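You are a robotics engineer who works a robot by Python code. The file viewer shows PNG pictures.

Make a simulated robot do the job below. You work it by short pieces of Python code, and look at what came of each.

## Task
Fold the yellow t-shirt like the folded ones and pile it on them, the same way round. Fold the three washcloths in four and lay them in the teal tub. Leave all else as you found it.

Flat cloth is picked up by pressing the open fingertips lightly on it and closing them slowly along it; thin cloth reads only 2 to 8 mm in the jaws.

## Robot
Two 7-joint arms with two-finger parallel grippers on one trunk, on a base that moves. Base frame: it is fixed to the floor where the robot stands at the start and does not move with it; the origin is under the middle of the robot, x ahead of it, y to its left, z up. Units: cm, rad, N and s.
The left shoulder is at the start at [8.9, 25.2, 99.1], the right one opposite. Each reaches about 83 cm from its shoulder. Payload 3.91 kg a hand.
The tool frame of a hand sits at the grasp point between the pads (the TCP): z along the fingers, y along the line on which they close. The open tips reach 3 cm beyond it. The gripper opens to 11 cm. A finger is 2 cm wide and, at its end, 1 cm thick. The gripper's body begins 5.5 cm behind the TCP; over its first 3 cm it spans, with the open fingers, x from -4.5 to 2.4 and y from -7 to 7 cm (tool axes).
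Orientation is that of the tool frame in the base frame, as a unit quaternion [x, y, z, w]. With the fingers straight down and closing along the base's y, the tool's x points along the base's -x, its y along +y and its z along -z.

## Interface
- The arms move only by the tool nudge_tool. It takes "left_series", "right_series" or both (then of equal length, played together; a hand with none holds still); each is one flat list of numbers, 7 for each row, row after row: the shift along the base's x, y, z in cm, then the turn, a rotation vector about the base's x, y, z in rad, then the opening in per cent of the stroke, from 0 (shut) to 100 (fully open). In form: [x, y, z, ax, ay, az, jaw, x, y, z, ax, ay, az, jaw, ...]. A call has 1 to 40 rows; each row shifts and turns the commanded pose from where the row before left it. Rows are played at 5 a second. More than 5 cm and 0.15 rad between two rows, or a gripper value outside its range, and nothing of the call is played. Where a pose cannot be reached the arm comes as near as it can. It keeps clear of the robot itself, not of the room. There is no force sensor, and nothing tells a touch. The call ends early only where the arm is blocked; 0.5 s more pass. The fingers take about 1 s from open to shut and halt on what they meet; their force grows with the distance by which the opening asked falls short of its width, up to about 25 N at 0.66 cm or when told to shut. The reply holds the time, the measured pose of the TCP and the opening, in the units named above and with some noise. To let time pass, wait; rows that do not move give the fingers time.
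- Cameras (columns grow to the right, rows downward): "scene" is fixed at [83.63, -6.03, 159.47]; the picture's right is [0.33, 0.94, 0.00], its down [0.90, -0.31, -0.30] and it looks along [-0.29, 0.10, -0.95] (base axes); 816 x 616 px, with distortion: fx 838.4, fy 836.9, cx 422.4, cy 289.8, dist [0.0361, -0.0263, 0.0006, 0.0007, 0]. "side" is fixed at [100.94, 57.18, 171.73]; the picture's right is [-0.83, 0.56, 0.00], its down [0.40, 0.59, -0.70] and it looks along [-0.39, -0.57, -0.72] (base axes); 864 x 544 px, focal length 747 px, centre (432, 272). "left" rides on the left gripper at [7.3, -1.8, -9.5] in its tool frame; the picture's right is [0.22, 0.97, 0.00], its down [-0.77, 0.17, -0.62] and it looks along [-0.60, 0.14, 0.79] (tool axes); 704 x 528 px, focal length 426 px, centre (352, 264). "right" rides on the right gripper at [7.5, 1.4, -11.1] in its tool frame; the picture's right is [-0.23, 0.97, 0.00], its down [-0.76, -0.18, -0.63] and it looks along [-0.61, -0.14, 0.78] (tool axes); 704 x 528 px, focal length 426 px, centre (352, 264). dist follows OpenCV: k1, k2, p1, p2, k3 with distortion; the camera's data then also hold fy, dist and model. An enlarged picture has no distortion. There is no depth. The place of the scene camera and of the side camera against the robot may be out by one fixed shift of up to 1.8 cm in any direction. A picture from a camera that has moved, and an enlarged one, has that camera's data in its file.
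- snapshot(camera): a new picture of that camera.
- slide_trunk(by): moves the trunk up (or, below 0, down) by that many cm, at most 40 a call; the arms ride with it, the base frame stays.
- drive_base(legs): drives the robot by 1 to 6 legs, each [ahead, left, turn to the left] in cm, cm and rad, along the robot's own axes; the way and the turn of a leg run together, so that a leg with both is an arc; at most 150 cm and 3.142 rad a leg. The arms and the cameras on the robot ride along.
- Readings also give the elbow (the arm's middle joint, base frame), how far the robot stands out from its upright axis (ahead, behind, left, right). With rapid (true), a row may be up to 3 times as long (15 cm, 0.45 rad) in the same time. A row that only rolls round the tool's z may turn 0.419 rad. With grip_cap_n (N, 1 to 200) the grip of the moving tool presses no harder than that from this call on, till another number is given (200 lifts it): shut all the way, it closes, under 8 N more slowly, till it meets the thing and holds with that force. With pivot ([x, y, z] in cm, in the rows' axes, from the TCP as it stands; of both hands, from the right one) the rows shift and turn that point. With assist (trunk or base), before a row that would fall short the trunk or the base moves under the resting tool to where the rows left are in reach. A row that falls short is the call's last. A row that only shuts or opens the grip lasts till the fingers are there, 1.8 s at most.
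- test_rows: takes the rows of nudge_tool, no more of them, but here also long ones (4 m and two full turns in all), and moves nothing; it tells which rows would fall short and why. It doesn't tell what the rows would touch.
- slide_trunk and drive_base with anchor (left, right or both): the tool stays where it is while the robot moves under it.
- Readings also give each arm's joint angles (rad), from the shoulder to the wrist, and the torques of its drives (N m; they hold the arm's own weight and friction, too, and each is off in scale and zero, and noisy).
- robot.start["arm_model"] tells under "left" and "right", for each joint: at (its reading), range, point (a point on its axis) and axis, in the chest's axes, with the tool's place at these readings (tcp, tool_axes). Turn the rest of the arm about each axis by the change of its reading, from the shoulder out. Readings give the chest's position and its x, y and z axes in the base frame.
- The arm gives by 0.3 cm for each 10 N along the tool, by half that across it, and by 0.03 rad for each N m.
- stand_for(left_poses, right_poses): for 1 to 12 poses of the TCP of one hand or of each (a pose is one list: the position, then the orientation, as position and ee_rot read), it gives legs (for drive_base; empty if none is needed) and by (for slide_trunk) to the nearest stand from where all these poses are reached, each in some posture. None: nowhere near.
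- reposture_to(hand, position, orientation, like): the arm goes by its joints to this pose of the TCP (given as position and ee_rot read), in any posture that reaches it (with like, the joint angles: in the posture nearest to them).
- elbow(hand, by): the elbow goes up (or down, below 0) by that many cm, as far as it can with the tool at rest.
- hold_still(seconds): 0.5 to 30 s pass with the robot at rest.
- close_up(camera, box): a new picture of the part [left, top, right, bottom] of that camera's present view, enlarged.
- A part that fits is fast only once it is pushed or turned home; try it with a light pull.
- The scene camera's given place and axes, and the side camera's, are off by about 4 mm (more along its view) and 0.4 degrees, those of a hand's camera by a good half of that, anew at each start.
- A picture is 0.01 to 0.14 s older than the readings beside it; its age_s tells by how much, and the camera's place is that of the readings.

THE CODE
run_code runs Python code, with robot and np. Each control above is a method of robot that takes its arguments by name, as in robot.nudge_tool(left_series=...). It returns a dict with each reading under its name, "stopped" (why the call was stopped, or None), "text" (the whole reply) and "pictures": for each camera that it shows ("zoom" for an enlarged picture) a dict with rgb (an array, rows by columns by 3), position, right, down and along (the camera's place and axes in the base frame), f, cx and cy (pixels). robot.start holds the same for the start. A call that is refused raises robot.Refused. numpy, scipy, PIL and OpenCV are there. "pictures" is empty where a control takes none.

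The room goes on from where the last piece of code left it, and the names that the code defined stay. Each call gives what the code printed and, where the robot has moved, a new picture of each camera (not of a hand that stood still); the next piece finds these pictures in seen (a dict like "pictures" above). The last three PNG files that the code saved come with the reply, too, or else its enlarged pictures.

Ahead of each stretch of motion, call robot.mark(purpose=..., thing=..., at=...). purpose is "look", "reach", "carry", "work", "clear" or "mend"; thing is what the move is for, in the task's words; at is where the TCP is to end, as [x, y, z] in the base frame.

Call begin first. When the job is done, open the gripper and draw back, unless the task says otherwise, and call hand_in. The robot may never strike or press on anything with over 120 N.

Request:
begin()

```text
The code runs in /workdir/runs/start0.
t: 0.0
left_position: [45.88, 16.18, 97.44]
left_ee_rot: [-0.003, 1.0, 0.001, 0.004]
left_gripper_width: 11.0
left_joint angles: [2.274, 0.621, -1.11, 1.92, -1.332, 2.018, -1.772]
left_joint torques: [15.54, -0.2, 7.84, -0.76, 0.27, 0.0, 0.1]
left_elbow: [37.41, 42.39, 102.5]
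right_position: [40.14, -22.07, 94.99]
right_ee_rot: [-0.002, 1.0, -0.001, -0.002]
right_gripper_width: 11.0
right_joint angles: [2.183, 0.853, -1.023, 2.189, -1.25, 2.009, -1.744]
right_joint torques: [18.46, 0.69, 5.08, -2.13, 0.04, -0.01, 0.01]
right_elbow: [32.79, -48.61, 100.19]
trunk travel left (down, up): [-25.0, 26.4]
robot x, y, heading: [-0.15, 0.0, 0.001]
stands out: [50.0, 32.0, 50.0, 56.0]
chest position: [7.34, -0.0, 100.31]
chest axes: [[0.8068, 0.0, -0.5908], [0.0, 1.0, 0.0], [0.5908, 0.0, 0.8068]]
at 0 s; pictures: scene, right, left, side
```

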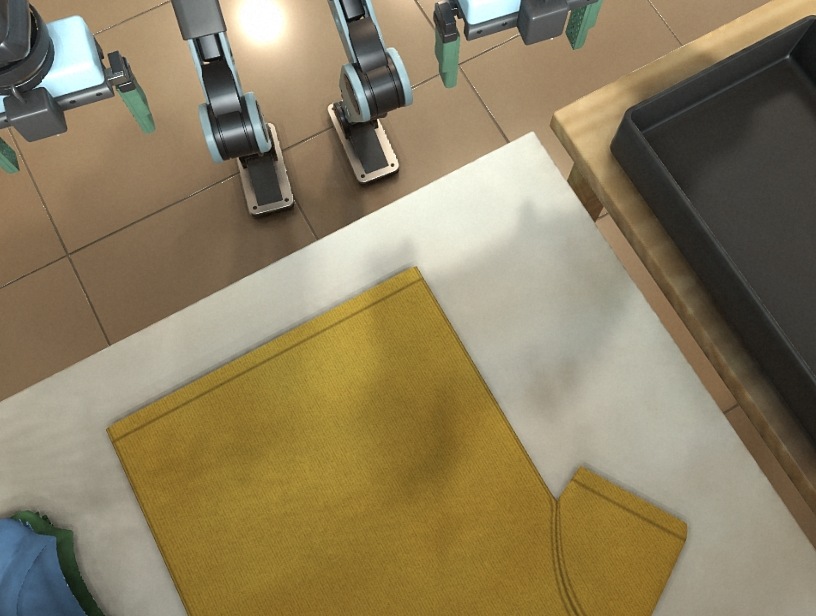

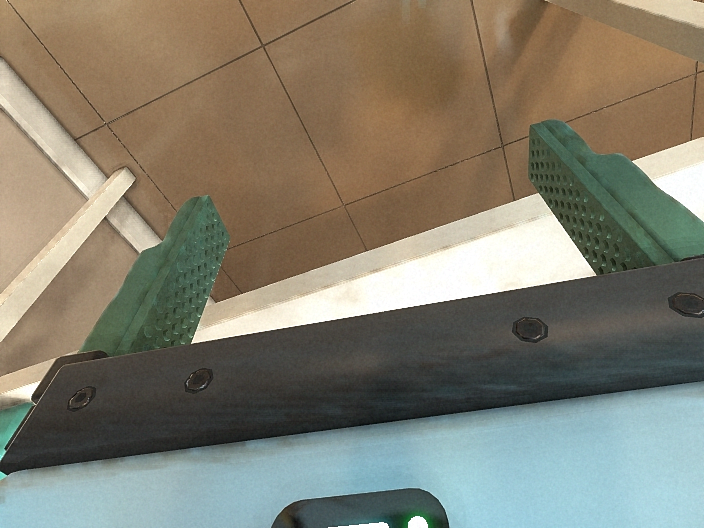

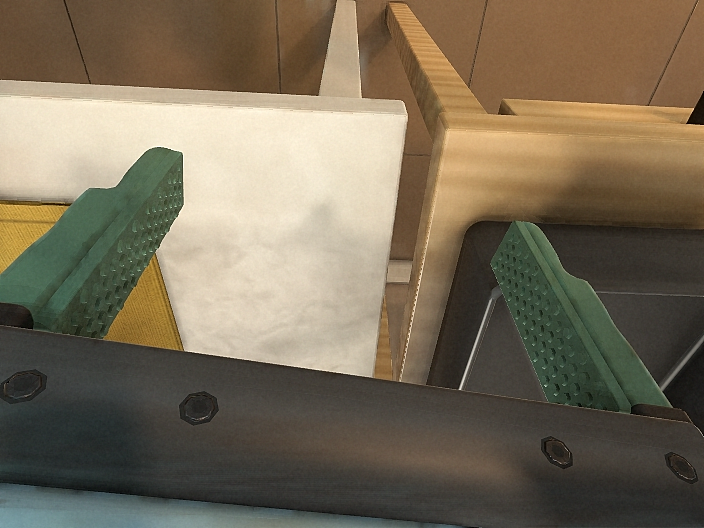

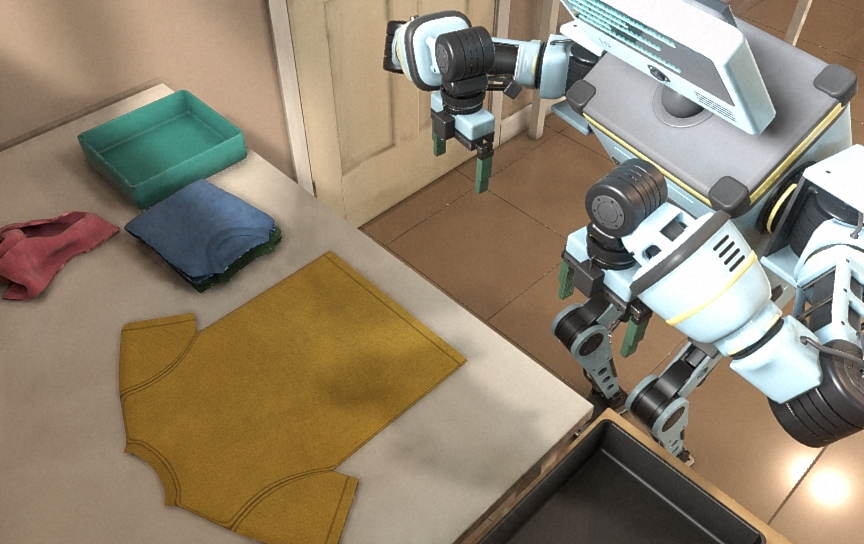

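```python
import json
s=robot.start
print(s.keys())
for k,v in s.items():
    if k not in('pictures',): print(k, v)
for c,p in s['pictures'].items():
    print(c,{k:(v if k!='rgb' else v.shape) for k,v in p.items()})
r=robot.close_up(camera='side',box=[0,70,320,320])
```

```text
dict_keys(['stopped', 'text', 't', 'left_position', 'left_ee_rot', 'left_gripper_width', 'left_joint angles', 'left_joint torques', 'left_elbow', 'right_position', 'right_ee_rot', 'right_gripper_width', 'right_joint angles', 'right_joint torques', 'right_elbow', 'trunk travel left (down, up)', 'robot x, y, heading', 'stands out', 'chest position', 'chest axes', 'pictures', 'arm_model'])
stopped None
text t: 0.0
left_position: [45.88, 16.18, 97.44]
left_ee_rot: [-0.003, 1.0, 0.001, 0.004]
left_gripper_width: 11.0
left_joint angles: [2.274, 0.621, -1.11, 1.92, -1.332, 2.018, -1.772]
left_joint torques: [15.54, -0.2, 7.84, -0.76, 0.27, 0.0, 0.1]
left_elbow: [37.41, 42.39, 102.5]
right_position: [40.14, -22.07, 94.99]
right_ee_rot: [-0.002, 1.0, -0.001, -0.002]
right_gripper_width: 11.0
right_joint angles: [2.183, 0.853, -1.023, 2.189, -1.25, 2.009, -1.744]
right_joint torques: [18.46, 0.69, 5.08, -2.13, 0.04, -0.01, 0.01]
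right_elbow: [32.79, -48.61, 100.19]
trunk travel left (down, up): [-25.0, 26.4]
robot x, y, heading: [-0.15, 0.0, 0.001]
stands out: [50.0, 32.0, 50.0, 56.0]
chest position: [7.34, -0.0, 100.31]
chest axes: [[0.8068, 0.0, -0.5908], [0.0, 1.0, 0.0], [0.5908, 0.0, 0.8068]]
t 0.0
left_position [45.88, 16.18, 97.44]
left_ee_rot [-0.003, 1.0, 0.001, 0.004]
left_gripper_width 11.0
left_joint angles [2.274, 0.621, -1.11, 1.92, -1.332, 2.018, -1.772]
left_joint torques [15.54, -0.2, 7.84, -0.76, 0.27, 0.0, 0.1]
left_elbow [37.41, 42.39, 102.5]
right_position [40.14, -22.07, 94.99]
right_ee_rot [-0.002, 1.0, -0.001, -0.002]
right_gripper_width 11.0
right_joint angles [2.183, 0.853, -1.023, 2.189, -1.25, 2.009, -1.744]
right_joint torques [18.46, 0.69, 5.08, -2.13, 0.04, -0.01, 0.01]
right_elbow [32.79, -48.61, 100.19]
trunk travel left (down, up) [-25.0, 26.4]
robot x, y, heading [-0.15, 0.0, 0.001]
stands out [50.0, 32.0, 50.0, 56.0]
chest position [7.34, -0.0, 100.31]
chest axes [[0.8068, 0.0, -0.5908], [0.0, 1.0, 0.0], [0.5908, 0.0, 0.8068]]
arm_model {'left': {'at': [2.27451, 0.62151, -1.10968, 1.91986, -1.33256, 2.01778, -1.77186], 'range': [[-1.15192, 2.96706], [-0.40143, 2.56563], [-2.56563, 2.56563], [0.03491, 2.51327], [-2.86234, 2.86234], [-2.00713, 2.00713], [-3.00197, 3.00197]], 'point': [[2.0, 18.2, 0.0], [2.0, 25.2, 0.0], [8.19, 31.01, 5.25], [22.96, 42.39, 19.54], [23.75, 34.6, 26.2], [21.47, 16.15, 35.72], [24.75, 16.16, 31.3]], 'axis': [[0.0, -1.0, 0.0], [-0.6471, 0.0, 0.7624], [-0.6198, -0.5823, -0.5261], [0.777, -0.3618, -0.5151], [0.109, 0.8833, -0.4559], [0.7858, 0.2043, 0.5837], [-0.5961, -0.0014, 0.8029]], 'slides': [False, False, False, False, False, False, False], 'tcp': [32.79, 16.18, 20.47], 'tool_axes': [[-0.8029, -0.0046, -0.5961], [-0.0045, 1.0, -0.0016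], [0.5961, 0.0014, -0.8029]]}, 'right': {'at': [2.18271, 0.85399, -1.02346, 2.18864, -1.24983, 2.00852, -1.74271], 'range': [[-1.15192, 2.96706], [-0.40143, 2.56563], [-2.56563, 2.56563], [0.03491, 2.51327], [-2.86234, 2.86234], [-2.00713, 2.00713], [-3.00197, 3.00197]], 'point': [[2.0, -18.2, 0.0], [2.0, -25.2, 0.0], [7.37, -32.73, 3.77], [20.58, -48.61, 14.95], [21.06, -40.69, 21.48], [18.43, -22.01, 30.46], [21.66, -22.03, 26.02]], 'axis': [[0.0, -1.0, 0.0], [0.5745, 0.0, -0.8185], [0.5377, -0.754, 0.3774], [-0.8117, -0.3419, 0.4735], [-0.1256, 0.894, 0.4301], [-0.7973, 0.1669, -0.58], [0.5879, -0.0024, -0.8089]], 'slides': [False, False, False, False, False, False, False], 'tcp': [29.6, -22.06, 15.09], 'tool_axes': [[-0.8089, -0.0042, -0.5879], [-0.002, 1.0, -0.0044], [0.5879, -0.0024, -0.8089]]}}
scene {'position': array([ 83.63,  -6.03, 159.47]), 'right': array([0.3273, 0.9449, 0.    ]), 'down': array([ 0.9009, -0.3121, -0.3018]), 'along': array([-0.2851,  0.0988, -0.9534]), 'f': 838.4, 'cx': 422.4, 'cy': 289.8, 'fy': 836.9, 'dist': array([ 0.0361, -0.0263,  0.0006,  0.0007,  0.    ]), 'model': 'radial', 'age_s': 0.093, 'rgb': (616, 816, 3)}
right {'position': array([ 32.72, -20.63, 106.07]), 'right': array([ 0.2257,  0.9742, -0.    ]), 'down': array([ 0.7616, -0.1765,  0.6236]), 'along': array([ 0.6075, -0.1407, -0.7817]), 'f': 425.5, 'cx': 352.0, 'cy': 264.0, 'age_s': 0.045, 'rgb': (528, 704, 3)}
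left {'position': array([ 38.49,  14.35, 106.93]), 'right': array([-0.2277,  0.9737,  0.0026]), 'down': array([0.7626, 0.1767, 0.6222]), 'along': array([ 0.6054,  0.1436, -0.7828]), 'f': 425.5, 'cx': 352.0, 'cy': 264.0, 'age_s': 0.026, 'rgb': (528, 704, 3)}
side {'position': array([100.94,  57.18, 171.73]), 'right': array([-0.8262,  0.5633,  0.    ]), 'down': array([ 0.4045,  0.5933, -0.6959]), 'along': array([-0.3921, -0.575 , -0.7181]), 'f': 747.3, 'cx': 432.0, 'cy': 272.0, 'age_s': 0.062, 'rgb': (544, 864, 3)}
at 0 s; pictures: 002_zoom.png
```

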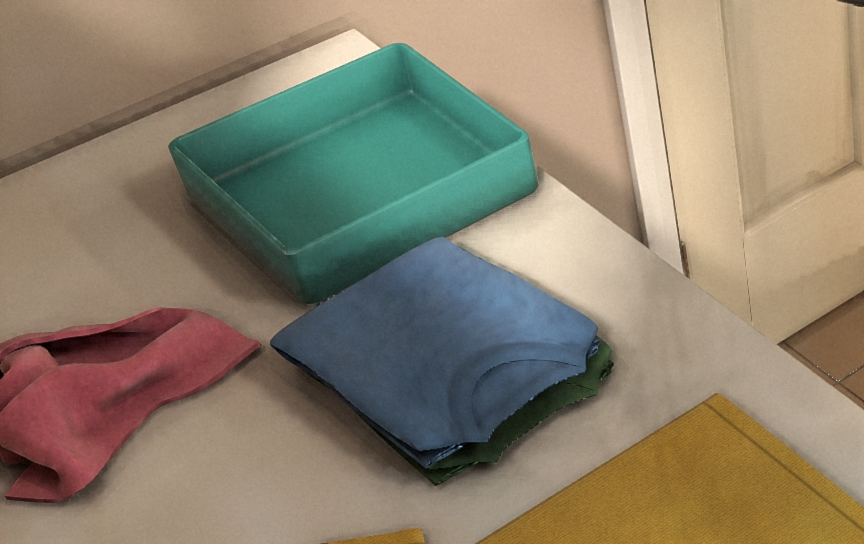

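```python
import cv2
from PIL import Image
from scipy.spatial.transform import Rotation as R
def save(name,rgb): Image.fromarray(rgb).save(name)
r1=robot.close_up(camera='side',box=[110,170,300,300])
r2=robot.close_up(camera='side',box=[0,180,160,330])
r3=robot.close_up(camera='scene',box=[0,480,180,616])
```

```text
at 0 s; pictures: 003_zoom.png, 004_zoom.png, 005_zoom.png
```

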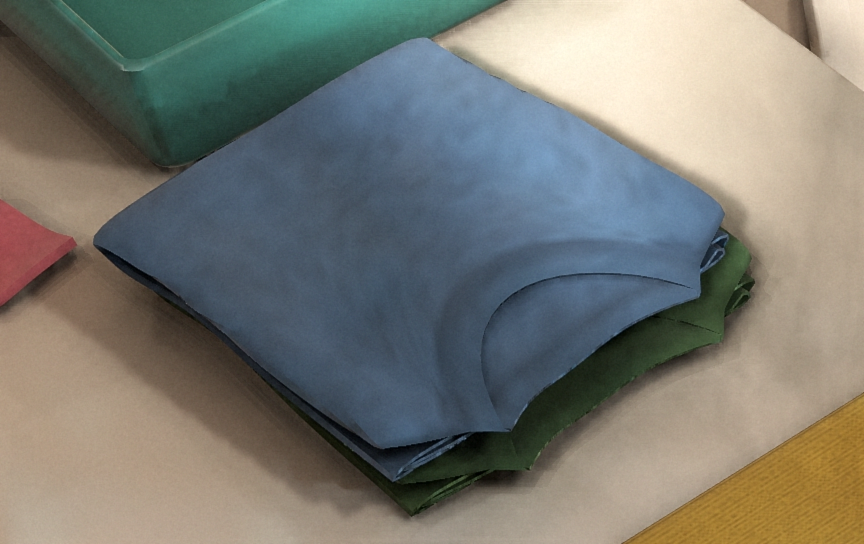

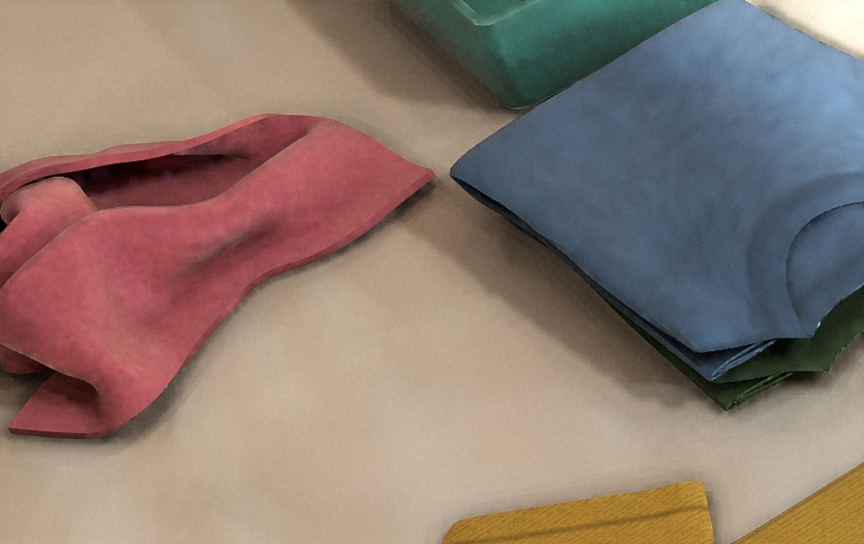

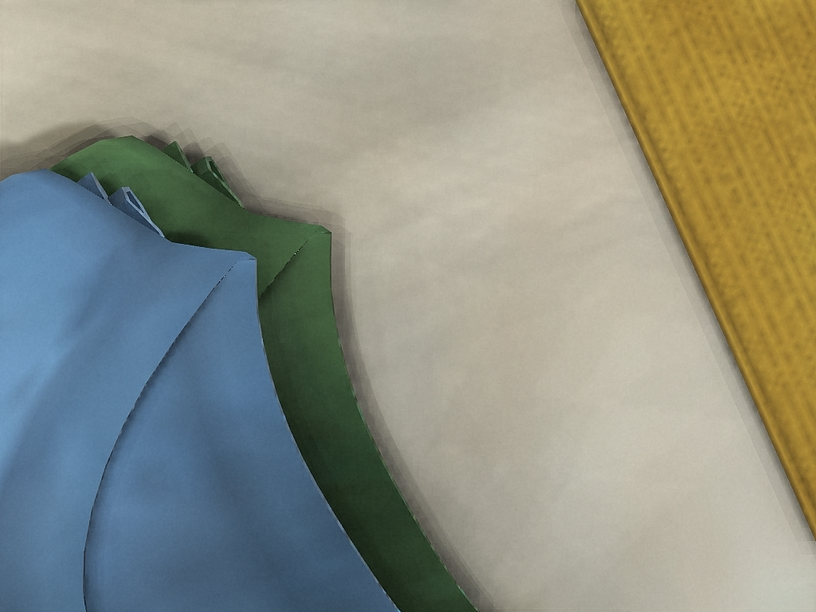

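```python
def ray(p,u,v):
    fy=p.get('fy',p['f'])
    if 'dist' in p and p['dist'] is not None and np.any(np.array(p['dist'])!=0):
        K=np.array([[p['f'],0,p['cx']],[0,fy,p['cy']],[0,0,1.]])
        x,y=cv2.undistortPoints(np.array([[[u,v]]],float),K,np.array(p['dist'],float))[0,0]
    else:
        x,y=(u-p['cx'])/p['f'],(v-p['cy'])/fy
    d=np.array(p['along'])+x*np.array(p['right'])+y*np.array(p['down'])
    return np.array(p['position'],float),d/np.linalg.norm(d)
def onz(p,u,v,z):
    o,d=ray(p,u,v); return o+d*(z-o[2])/d[2]
def tri(*obs):
    A=np.zeros((3,3));b=np.zeros(3);rs=[]
    for p,u,v in obs:
        o,d=ray(p,u,v);M=np.eye(3)-np.outer(d,d);A+=M;b+=M@o;rs.append((o,M))
    x=np.linalg.solve(A,b)
    return x.round(2),[round(float(np.linalg.norm(M@(x-o))),2) for o,M in rs]
def proj(p,P):
    P=np.asarray(P,float);d=P-np.array(p['position'])
    zc=d@np.array(p['along']);x=d@np.array(p['right'])/zc;y=d@np.array(p['down'])/zc
    if 'dist' in p and p['dist'] is not None:
        k1,k2,p1,p2,k3=p['dist'];r2=x*x+y*y;k=1+k1*r2+k2*r2**2+k3*r2**3
        x,y=x*k+2*p1*x*y+p2*(r2+2*x*x),y*k+p1*(r2+2*y*y)+2*p2*x*y
    u=x*p['f']+p['cx'];v=y*p.get('fy',p['f'])+p['cy']
    u=np.where(zc>0,u,-1e4)
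    return np.stack([u,v],-1)
def top(p,z,xr=(25,125),yr=(-110,50),s=6,grid=10):
    # x up, y left
    xs=xr[1]-np.arange(int((xr[1]-xr[0])*s))/s; ys=yr[1]-np.arange(int((yr[1]-yr[0])*s))/s
    X,Y=np.meshgrid(xs,ys,indexing='ij')
    uv=proj(p,np.stack([X,Y,np.full_like(X,z)],-1)).astype(np.float32)
    im=cv2.remap(p['rgb'],uv[...,0],uv[...,1],cv2.INTER_CUBIC)
    im=np.ascontiguousarray(im)
    ov=im.copy()
    if grid:
        for x in range(int(np.ceil(xr[0]/grid)*grid),int(xr[1])+1,grid):
            r=int((xr[1]-x)*s);cv2.line(ov,(0,r),(im.shape[1],r),(255,255,255),1)
        for y in range(int(np.ceil(yr[0]/grid)*grid),int(yr[1])+1,grid):
            c=int((yr[1]-y)*s);cv2.line(ov,(c,0),(c,im.shape[0]),(255,255,255),1)
        im=cv2.addWeighted(im,.75,ov,.25,0)
        for x in range(int(np.ceil(xr[0]/grid)*grid),int(xr[1])+1,grid):
            r=int((xr[1]-x)*s);cv2.putText(im,str(x),(2,r-2),0,.4,(0,255,255),1)
        for y in range(int(np.ceil(yr[0]/grid)*grid),int(yr[1])+1,grid):
            c=int((yr[1]-y)*s);cv2.putText(im,str(y),(c+2,12),0,.4,(0,255,255),1)
    return im
P0=robot.start['pictures']
sc,sd,lf,rt=P0['scene'],P0['side'],P0['left'],P0['right']
print(tri((sc,417,267),(sd,466,361)))
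print(tri((sc,107,430),(sd,330,251)))
print(tri((sc,533,132),(sd,594,405)))
print(tri((sc,533,132),(sd,594,405),(lf,407,114)))
print(tri((sc,533,132),(lf,407,114)))
print(tri((sc,583,466),(sd,359,478)))
print(tri((sc,556,500),(sd,335,470)))
```

```text
(array([57.41,  2.47, 80.2 ]), [0.07, 0.07])
(array([ 63.17, -30.15,  80.49]), [0.19, 0.19])
(array([46.64, 19.18, 79.59]), [0.29, 0.29])
(array([46.78, 19.45, 79.93]), [0.51, 0.25, 0.48])
(array([46.86, 19.62, 79.34]), [0.43, 0.43])
(array([80.99, 10.53, 80.74]), [0.04, 0.04])
(array([82.95,  7.2 , 79.88]), [0.09, 0.09])
at 0 s; pictures: none, as the robot has not moved
```

```python
save('t1.png',top(sd,80,(25,135),(-130,50),6))
save('t2.png',top(sc,80,(25,135),(-60,50),6))
r=robot.close_up(camera='side',box=[90,230,490,544]);save('z.png',r['pictures']['zoom']['rgb'])
```

```text
at 0 s; pictures: t1.png, t2.png, z.png
```

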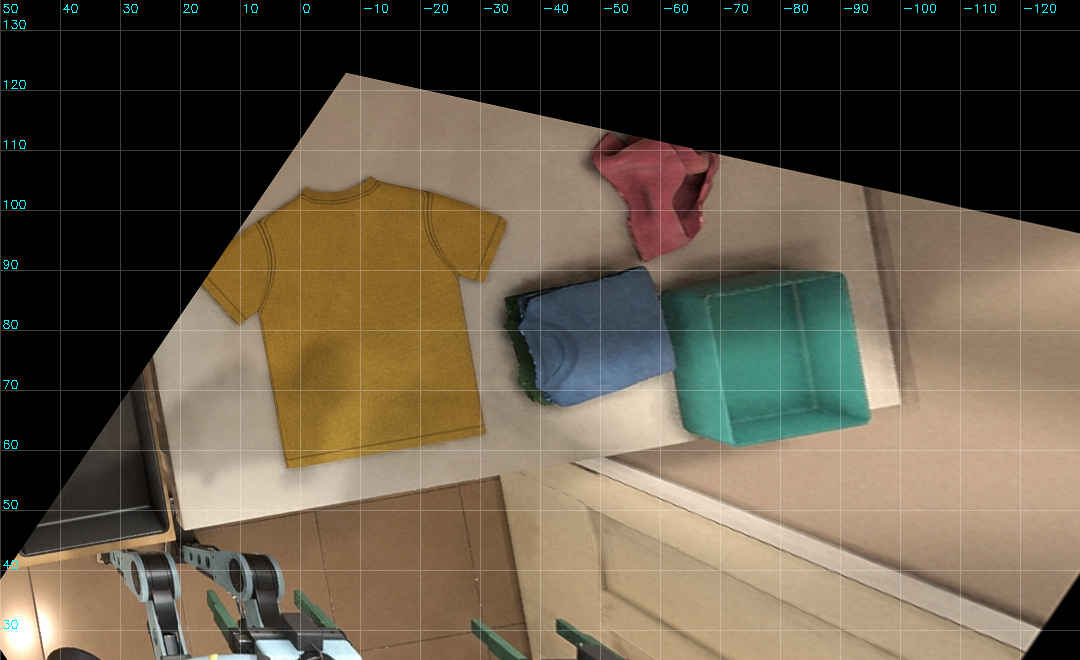

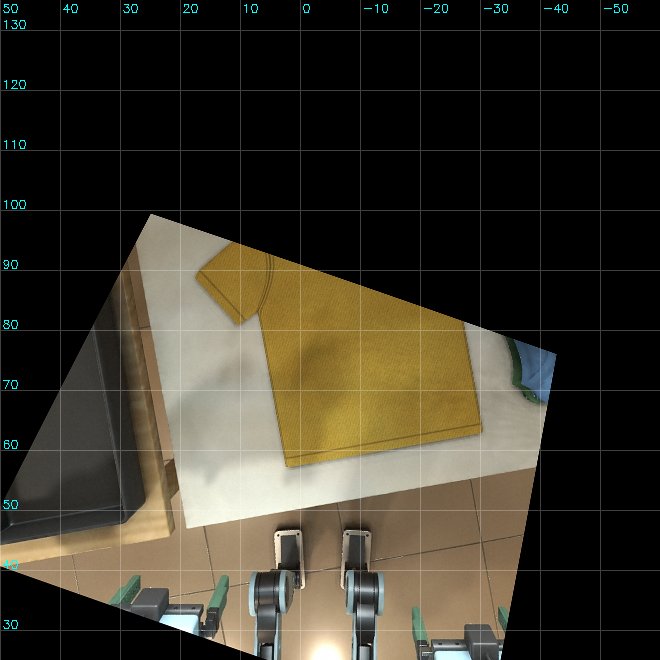

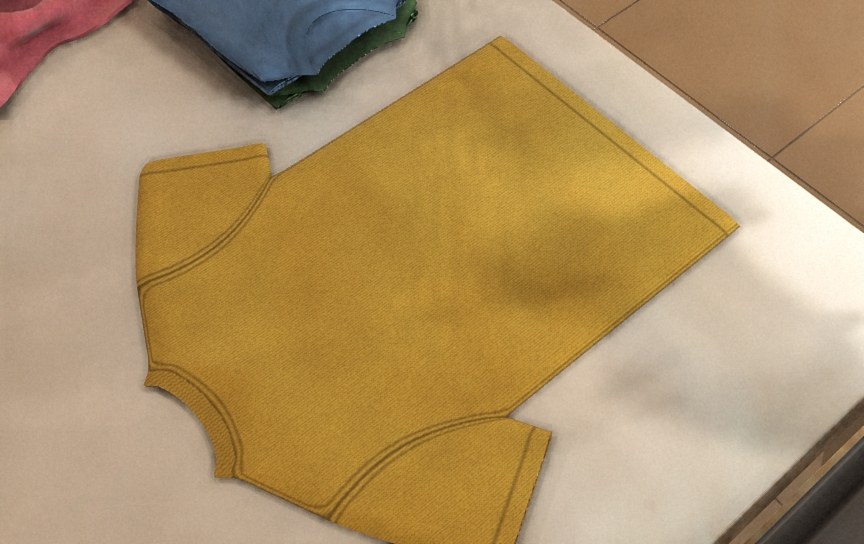

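```python
print('toes',onz(sc,272,212,2),onz(sc,380,180,2),onz(sd,690,460,2))
print('ankle/knee', tri((sc,235,128),(sd,582,322)), tri((sc,378,85),(sd,658,405)))
r=robot.close_up(camera='side',box=[500,0,864,300]);save('a.png',r['pictures']['zoom']['rgb'])
r=robot.close_up(camera='side',box=[500,270,864,544]);save('b.png',r['pictures']['zoom']['rgb'])
r=robot.close_up(camera='scene',box=[120,0,520,300]);save('c.png',r['pictures']['zoom']['rgb'])
import inspect
print([m for m in dir(robot) if not m.startswith('_')])
for m in ['nudge_tool','test_rows','stand_for','reposture_to','drive_base','slide_trunk','mark','elbow']:
    try: print(m, inspect.signature(getattr(robot,m)), getattr(robot,m).__doc__)
    except Exception as e: print(m,e)
```

```text
toes [ 10.89177019 -13.10250637   2.        ] [11.28971998  9.81573971  2.        ] [-8.43789536 13.23209028  2.        ]
ankle/knee (array([ 14.57, -12.46,  45.4 ]), [1.12, 1.12]) (array([13.02, 10.85, 41.25]), [0.34, 0.34])
['Refused', 'start']
nudge_tool (**given) None
test_rows (**given) None
stand_for (**given) None
reposture_to (**given) None
drive_base (**given) None
slide_trunk (**given) None
mark (**given) None
elbow (**given) None
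at 0 s; pictures: a.png, b.png, c.png
```

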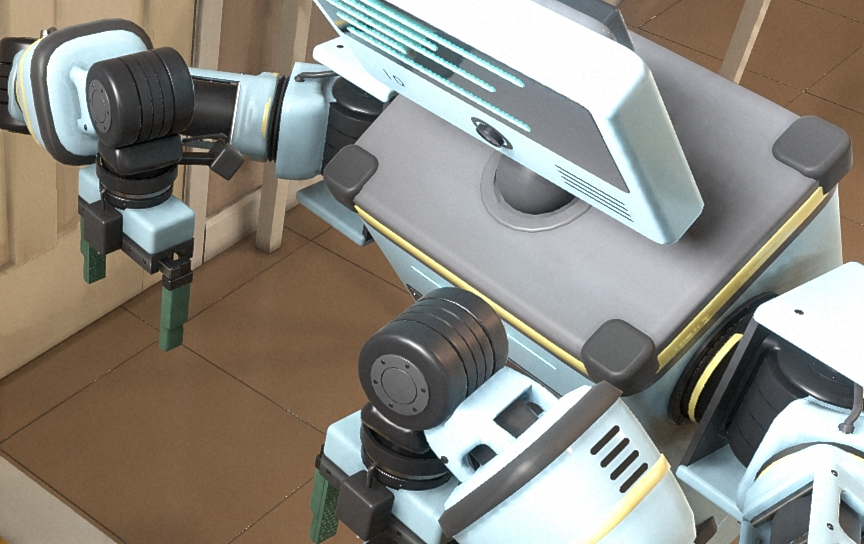

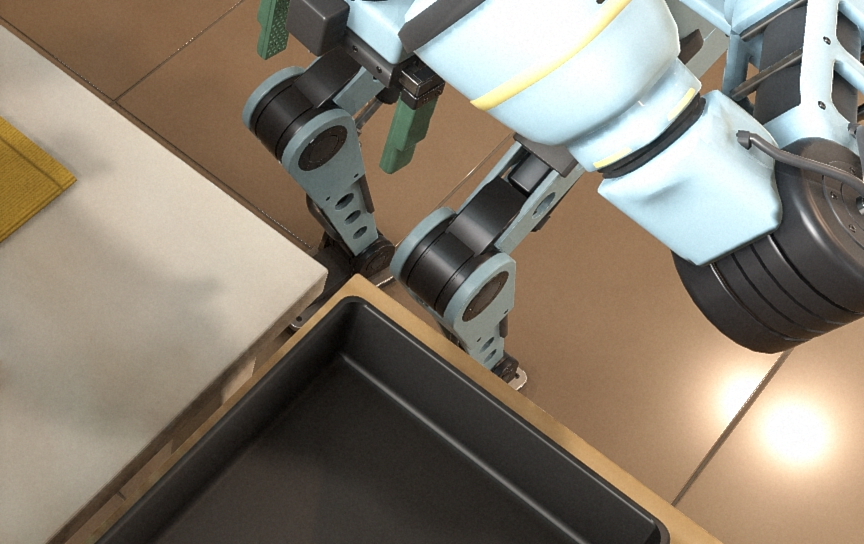

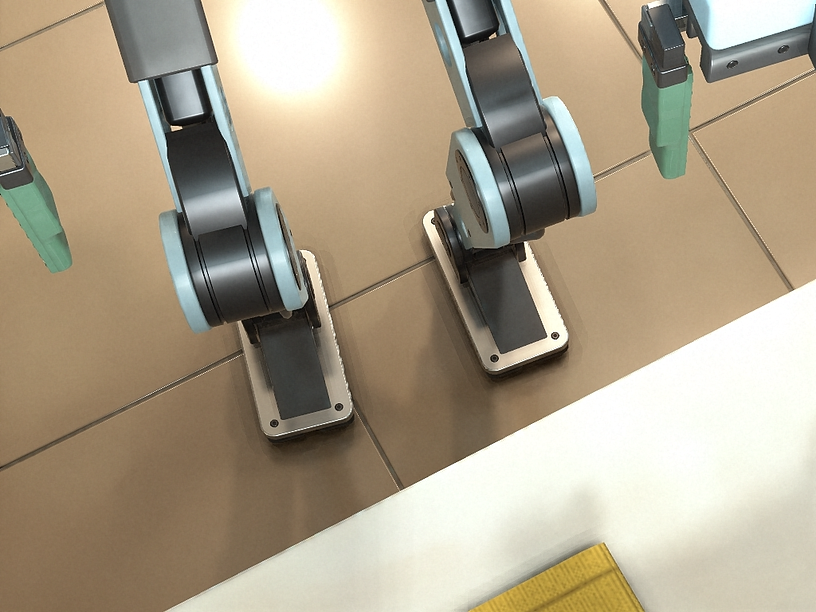

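```python
z3=r1['pictures']['zoom'];z4=r2['pictures']['zoom'];z5=r3['pictures']['zoom']
print('blue collar tip',tri((z3,699,289),(z5,256,259)))
print('green collar tip',tri((z3,723,333),(z5,331,232)))
print('blue sh',tri((z3,724,212),(z5,45,170)))
print('blue hem loop',tri((z3,724,250),(z5,127,187)))
e1=onz(sd,594,405,80);e2=onz(sd,165,83,80);print(e1,e2,np.degrees(np.arctan2(e2[0]-e1[0],e1[1]-e2[1])))
e1=onz(sc,533,132,80);e2=onz(sc,0,403,80);print(e1,e2,np.degrees(np.arctan2(e2[0]-e1[0],e1[1]-e2[1])))
TH=np.radians(9.8)
U=np.array([np.cos(TH),np.sin(TH),0]);V=np.array([-np.sin(TH),np.cos(TH),0]);Z=np.array([0,0,1.])
def W(u,v,z=0): return u*U+v*V+z*Z
def T(P): P=np.asarray(P,float);return np.array([P@U,P@V,P[2]])
def topT(p,z,ur=(45,115),vr=(-60,15),s=12,grid=5):
    us=ur[1]-np.arange(int((ur[1]-ur[0])*s))/s; vs=vr[1]-np.arange(int((vr[1]-vr[0])*s))/s
    A,B=np.meshgrid(us,vs,indexing='ij')
    P=A[...,None]*U+B[...,None]*V+z*Z
    uv=proj(p,P).astype(np.float32)
    im=np.ascontiguousarray(cv2.remap(p['rgb'],uv[...,0],uv[...,1],cv2.INTER_CUBIC))
    if grid:
        ov=im.copy()
        for x in range(int(np.ceil(ur[0]/grid)*grid),int(ur[1])+1,grid):
            r=int(round((ur[1]-x)*s));cv2.line(ov,(0,r),(im.shape[1],r),(255,255,255),1)
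        for y in range(int(np.ceil(vr[0]/grid)*grid),int(vr[1])+1,grid):
            c=int(round((vr[1]-y)*s));cv2.line(ov,(c,0),(c,im.shape[0]),(255,255,255),1)
        im=cv2.addWeighted(im,.8,ov,.2,0)
        for x in range(int(np.ceil(ur[0]/grid)*grid),int(ur[1])+1,grid):
            r=int((ur[1]-x)*s);cv2.putText(im,str(x),(2,r-2),0,.4,(0,255,255),1)
        for y in range(int(np.ceil(vr[0]/grid)*grid),int(vr[1])+1,grid):
            c=int((vr[1]-y)*s);cv2.putText(im,str(y),(c+2,12),0,.4,(0,255,255),1)
    return im
save('t1.png',topT(sd,80.2,(45,110),(-60,15),13))
save('t2.png',topT(sc,80.2,(45,110),(-60,15),13))
save('t3.png',topT(z3,83.5,(50,90),(-80,-40),20))
```

```text
blue collar tip (array([ 71.79, -35.13,  84.12]), [0.1, 0.1])
green collar tip (array([ 71.41, -34.47,  81.94]), [0.11, 0.11])
blue sh (array([ 68.92, -38.54,  84.36]), [0.06, 0.06])
blue hem loop (array([ 69.56, -37.56,  83.29]), [0.04, 0.04])
[46.55109805 19.34242722 80.        ] [ 67.23078138 -99.56337201  80.        ] 9.866000528384472
[47.14693759 18.96040952 80.        ] [ 57.40031499 -39.28232631  80.        ] 9.984363479809723
at 0 s; pictures: t1.png, t2.png, t3.png
```

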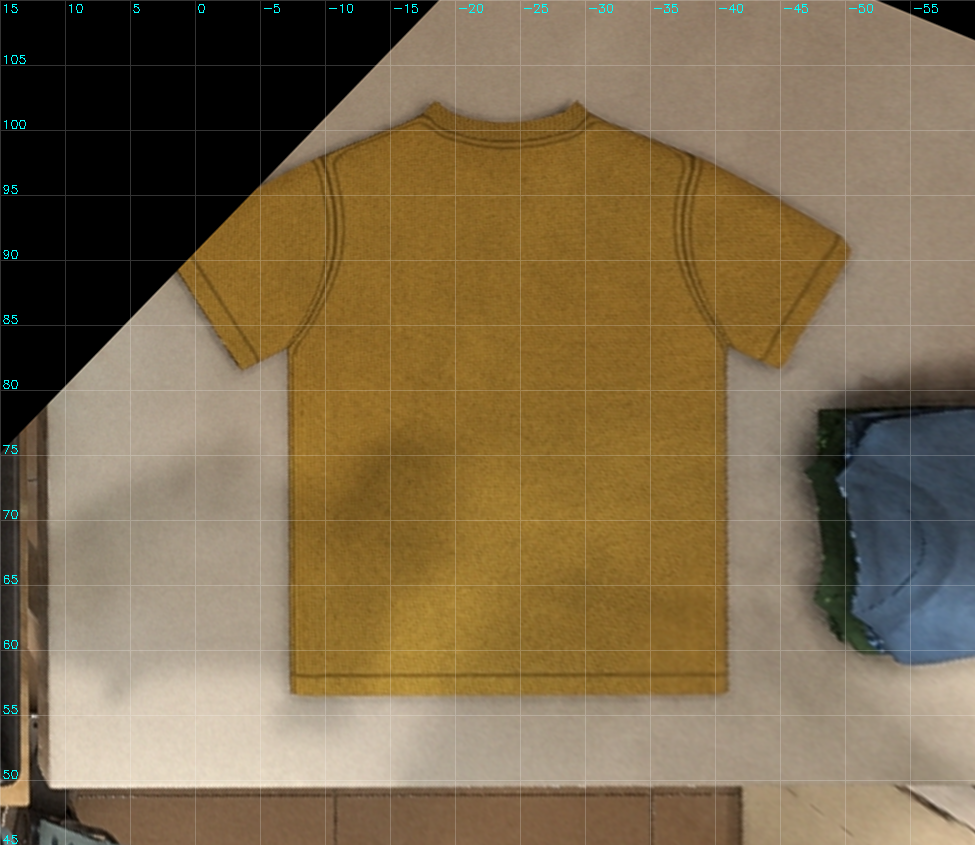

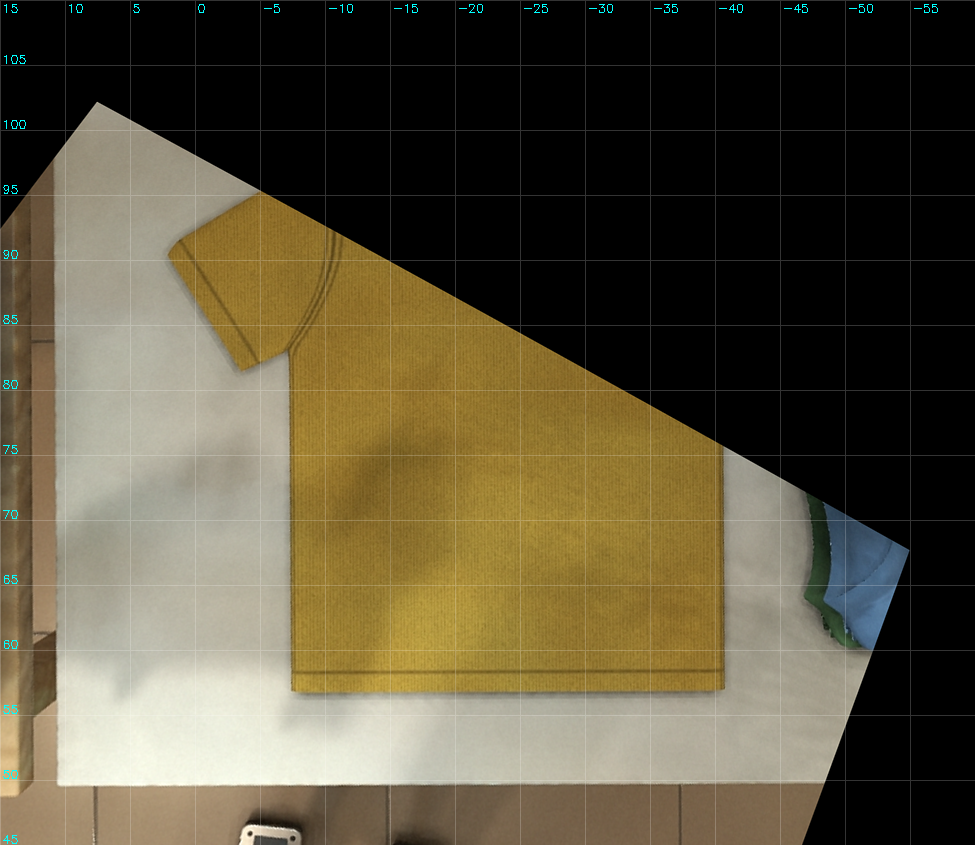

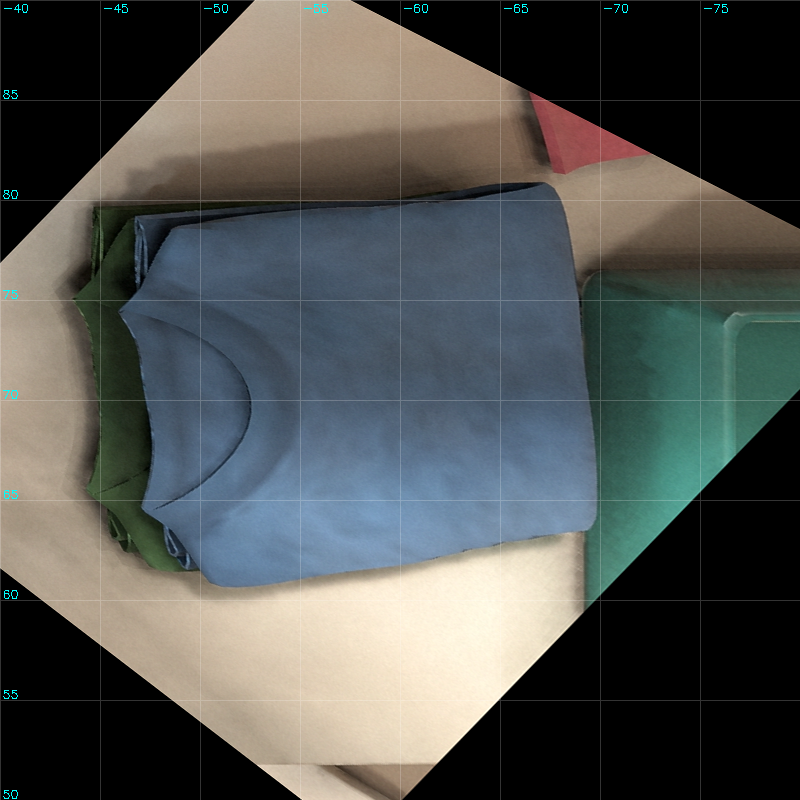

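```python
AM=robot.start['arm_model']
def rotm(a,t):
    a=np.asarray(a,float);a=a/np.linalg.norm(a);K=np.array([[0,-a[2],a[1]],[a[2],0,-a[0]],[-a[1],a[0],0]])
    return np.eye(3)+np.sin(t)*K+(1-np.cos(t))*K@K
def fkc(h,q):
    m=AM[h];Rm=np.eye(3);t=np.zeros(3);pts=[];axs=[]
    for i in range(7):
        p=np.array(m['point'][i]);a=np.array(m['axis'][i])
        pts.append(Rm@p+t);axs.append(Rm@a)
        Ri=rotm(a,q[i]-m['at'][i]);t=t+Rm@(p-Ri@p);Rm=Rm@Ri
    return Rm@np.array(m['tcp'])+t,Rm@np.array(m['tool_axes']).T,np.array(pts),np.array(axs)
def ikc(h,p,Rt,q0,it=80):
    q=np.array(q0,float);lo,hi=np.array(AM[h]['range']).T;lo=lo+.02;hi=hi-.02
    for _ in range(it):
        x,Rx,pts,axs=fkc(h,q)
        e=np.r_[(p-x)/30,R.from_matrix(Rt@Rx.T).as_rotvec()]
        if np.linalg.norm(e)<2e-4:break
        J=np.vstack([np.cross(axs,x-pts).T/30,axs.T])
        free=np.ones(7)
        for k in range(3):
            Jf=J*free
            dq=Jf.T@np.linalg.solve(Jf@Jf.T+1e-3*np.eye(6),e)
            bad=((q+dq<lo)&(dq<0)|(q+dq>hi)&(dq>0))&(free>0)
            if not bad.any():break
            free[bad]=0
        q=np.clip(q+dq*min(1,.3/max(abs(dq).max(),1e-9)),lo,hi)
    return q,np.linalg.norm(e[:3])*30,np.linalg.norm(e[3:])
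st=robot.start
CP=np.array(st['chest position']);CA=np.array(st['chest axes']).T
for h in('left','right'):
    x,Rx,pts,_=fkc(h,st[h+'_joint angles']);print(CP+CA@x,(pts@CA.T+CP).round(1))
R0=np.array([[-1,0,0],[0,1,0],[0,0,-1.]])
def ori(yaw=0,tf=0,tl=0):
    # degrees, table frame: yaw about the vertical, then lean so that fingers point forward (tf) / left (tl)
    lean=R.from_rotvec(np.radians([tl,-tf,0])).as_matrix()
    return rotm(Z,TH)@lean@rotm(Z,np.radians(yaw))@R0
def pose(P,Rm): return list(np.round(P,2))+list(np.round(R.from_matrix(Rm).as_quat(),4))
L=[pose(W(89,0,83),ori()),pose(W(89,-22,93),ori()),pose(W(89,-30,84),ori())]
Rr=[pose(W(59,-8,83),ori()),pose(W(59,-22,84),ori())]
r=robot.stand_for(left_poses=L,right_poses=Rr);print(r['text'])
r=robot.stand_for(left_poses=[pose(W(98,-16,83),ori())],right_poses=[pose(W(98,-32,83),ori())]);print(r['text'])
print(r.keys())
```

```text
[45.86985399 16.16372948 97.42367498] [[  9.   18.2  99.1]
 [  9.   25.2  99.1]
 [ 17.1  31.   99.7]
 [ 37.4  42.4 102.5]
 [ 42.   34.6 107.4]
 [ 45.8  16.1 116.4]
 [ 45.8  16.1 110.9]]
[ 40.12974902 -22.03590733  95.01513712] [[  9.  -18.2  99.1]
 [  9.  -25.2  99.1]
 [ 15.5 -32.7  99. ]
 [ 32.8 -48.6 100.2]
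 [ 37.  -40.7 105.2]
 [ 40.2 -22.  114. ]
 [ 40.2 -22.  108.5]]
legs: [[37.5, -15.0, 0.0]]
by: 20.0
legs: [[52.5, -22.5, 0.0], [0.0, 0.0, 0.262]]
by: 20.0
dict_keys(['stopped', 'text', 'legs', 'by', 'pictures'])
at 0 s; pictures: scene, side
```

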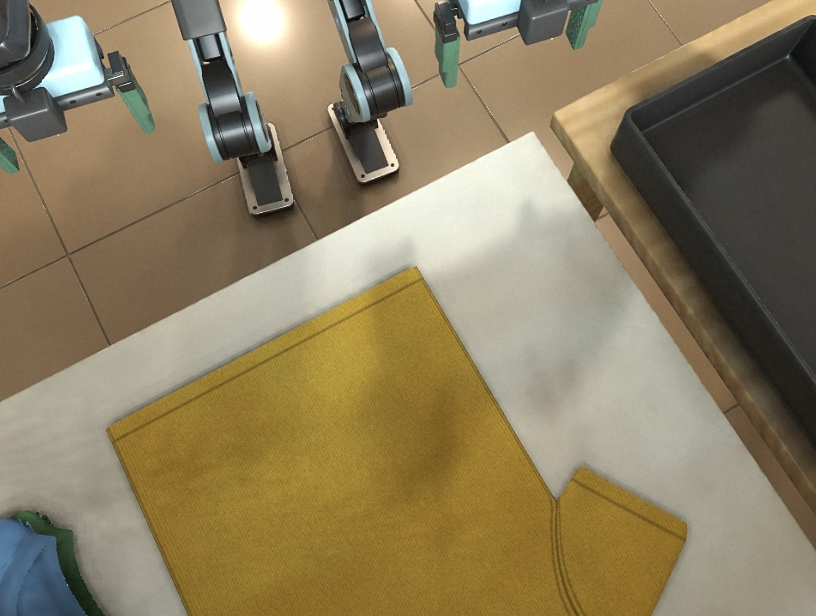

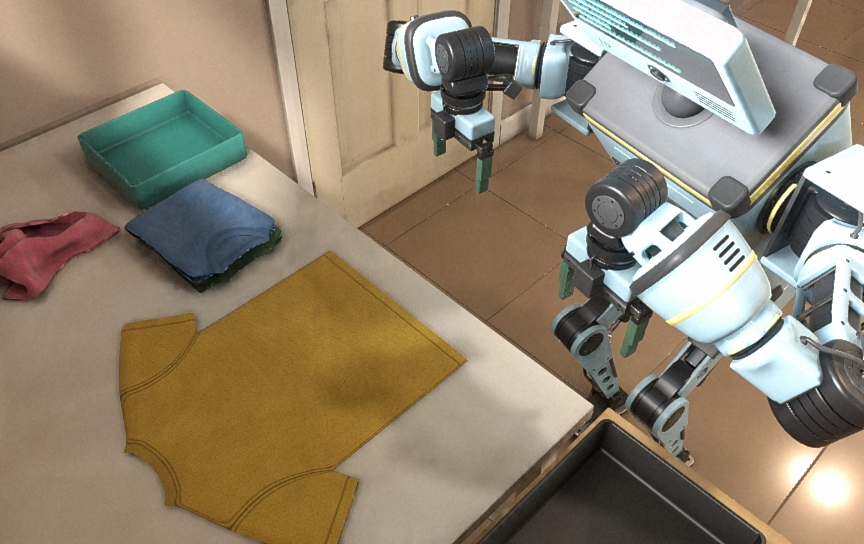

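```python
for dx,dz in [(20,-14),(25,-14),(28,-14),(31,-14),(20,10),(15,20),(24,5)]:
    r=robot.test_rows(left_series=[dx,9,dz,0,0,0,100])
    print(dx,dz,r['text']);print()
print(r.keys())
```

```text
20 -14 every row is in reach

25 -14 every row is in reach

28 -14 left hand would fall short: row 1 (row 1: joint 7 at its end (1 is at the shoulder); short by 0.7 cm and 0.0 rad; the last pose is in reach with the trunk moved by -5.0 cm; with assist the robot looks for a place from which the rows are in reach)

31 -14 left hand would fall short: row 1 (row 1: joint 7 at its end (1 is at the shoulder); short by 4.2 cm and 0.0 rad; no clear posture reaches the last pose from here; it does with the base 10.0 cm ahead and 0.0 to the left; it does with the tool turned by [0.0, -0.524, 0.0] rad about the base axes; with assist the robot looks for a place from which the rows are in reach)

20 10 every row is in reach

15 20 every row is in reach

24 5 left hand would fall short: row 1 (row 1: joint 7 at its end (1 is at the shoulder); short by 0.5 cm and 0.0 rad; the last pose is in reach with the trunk moved by 5.0 cm; with assist the robot looks for a place from which the rows are in reach)

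dict_keys(['stopped', 'text', 'left hand would fall short', 'pictures'])
at 0 s; pictures: scene, side
```

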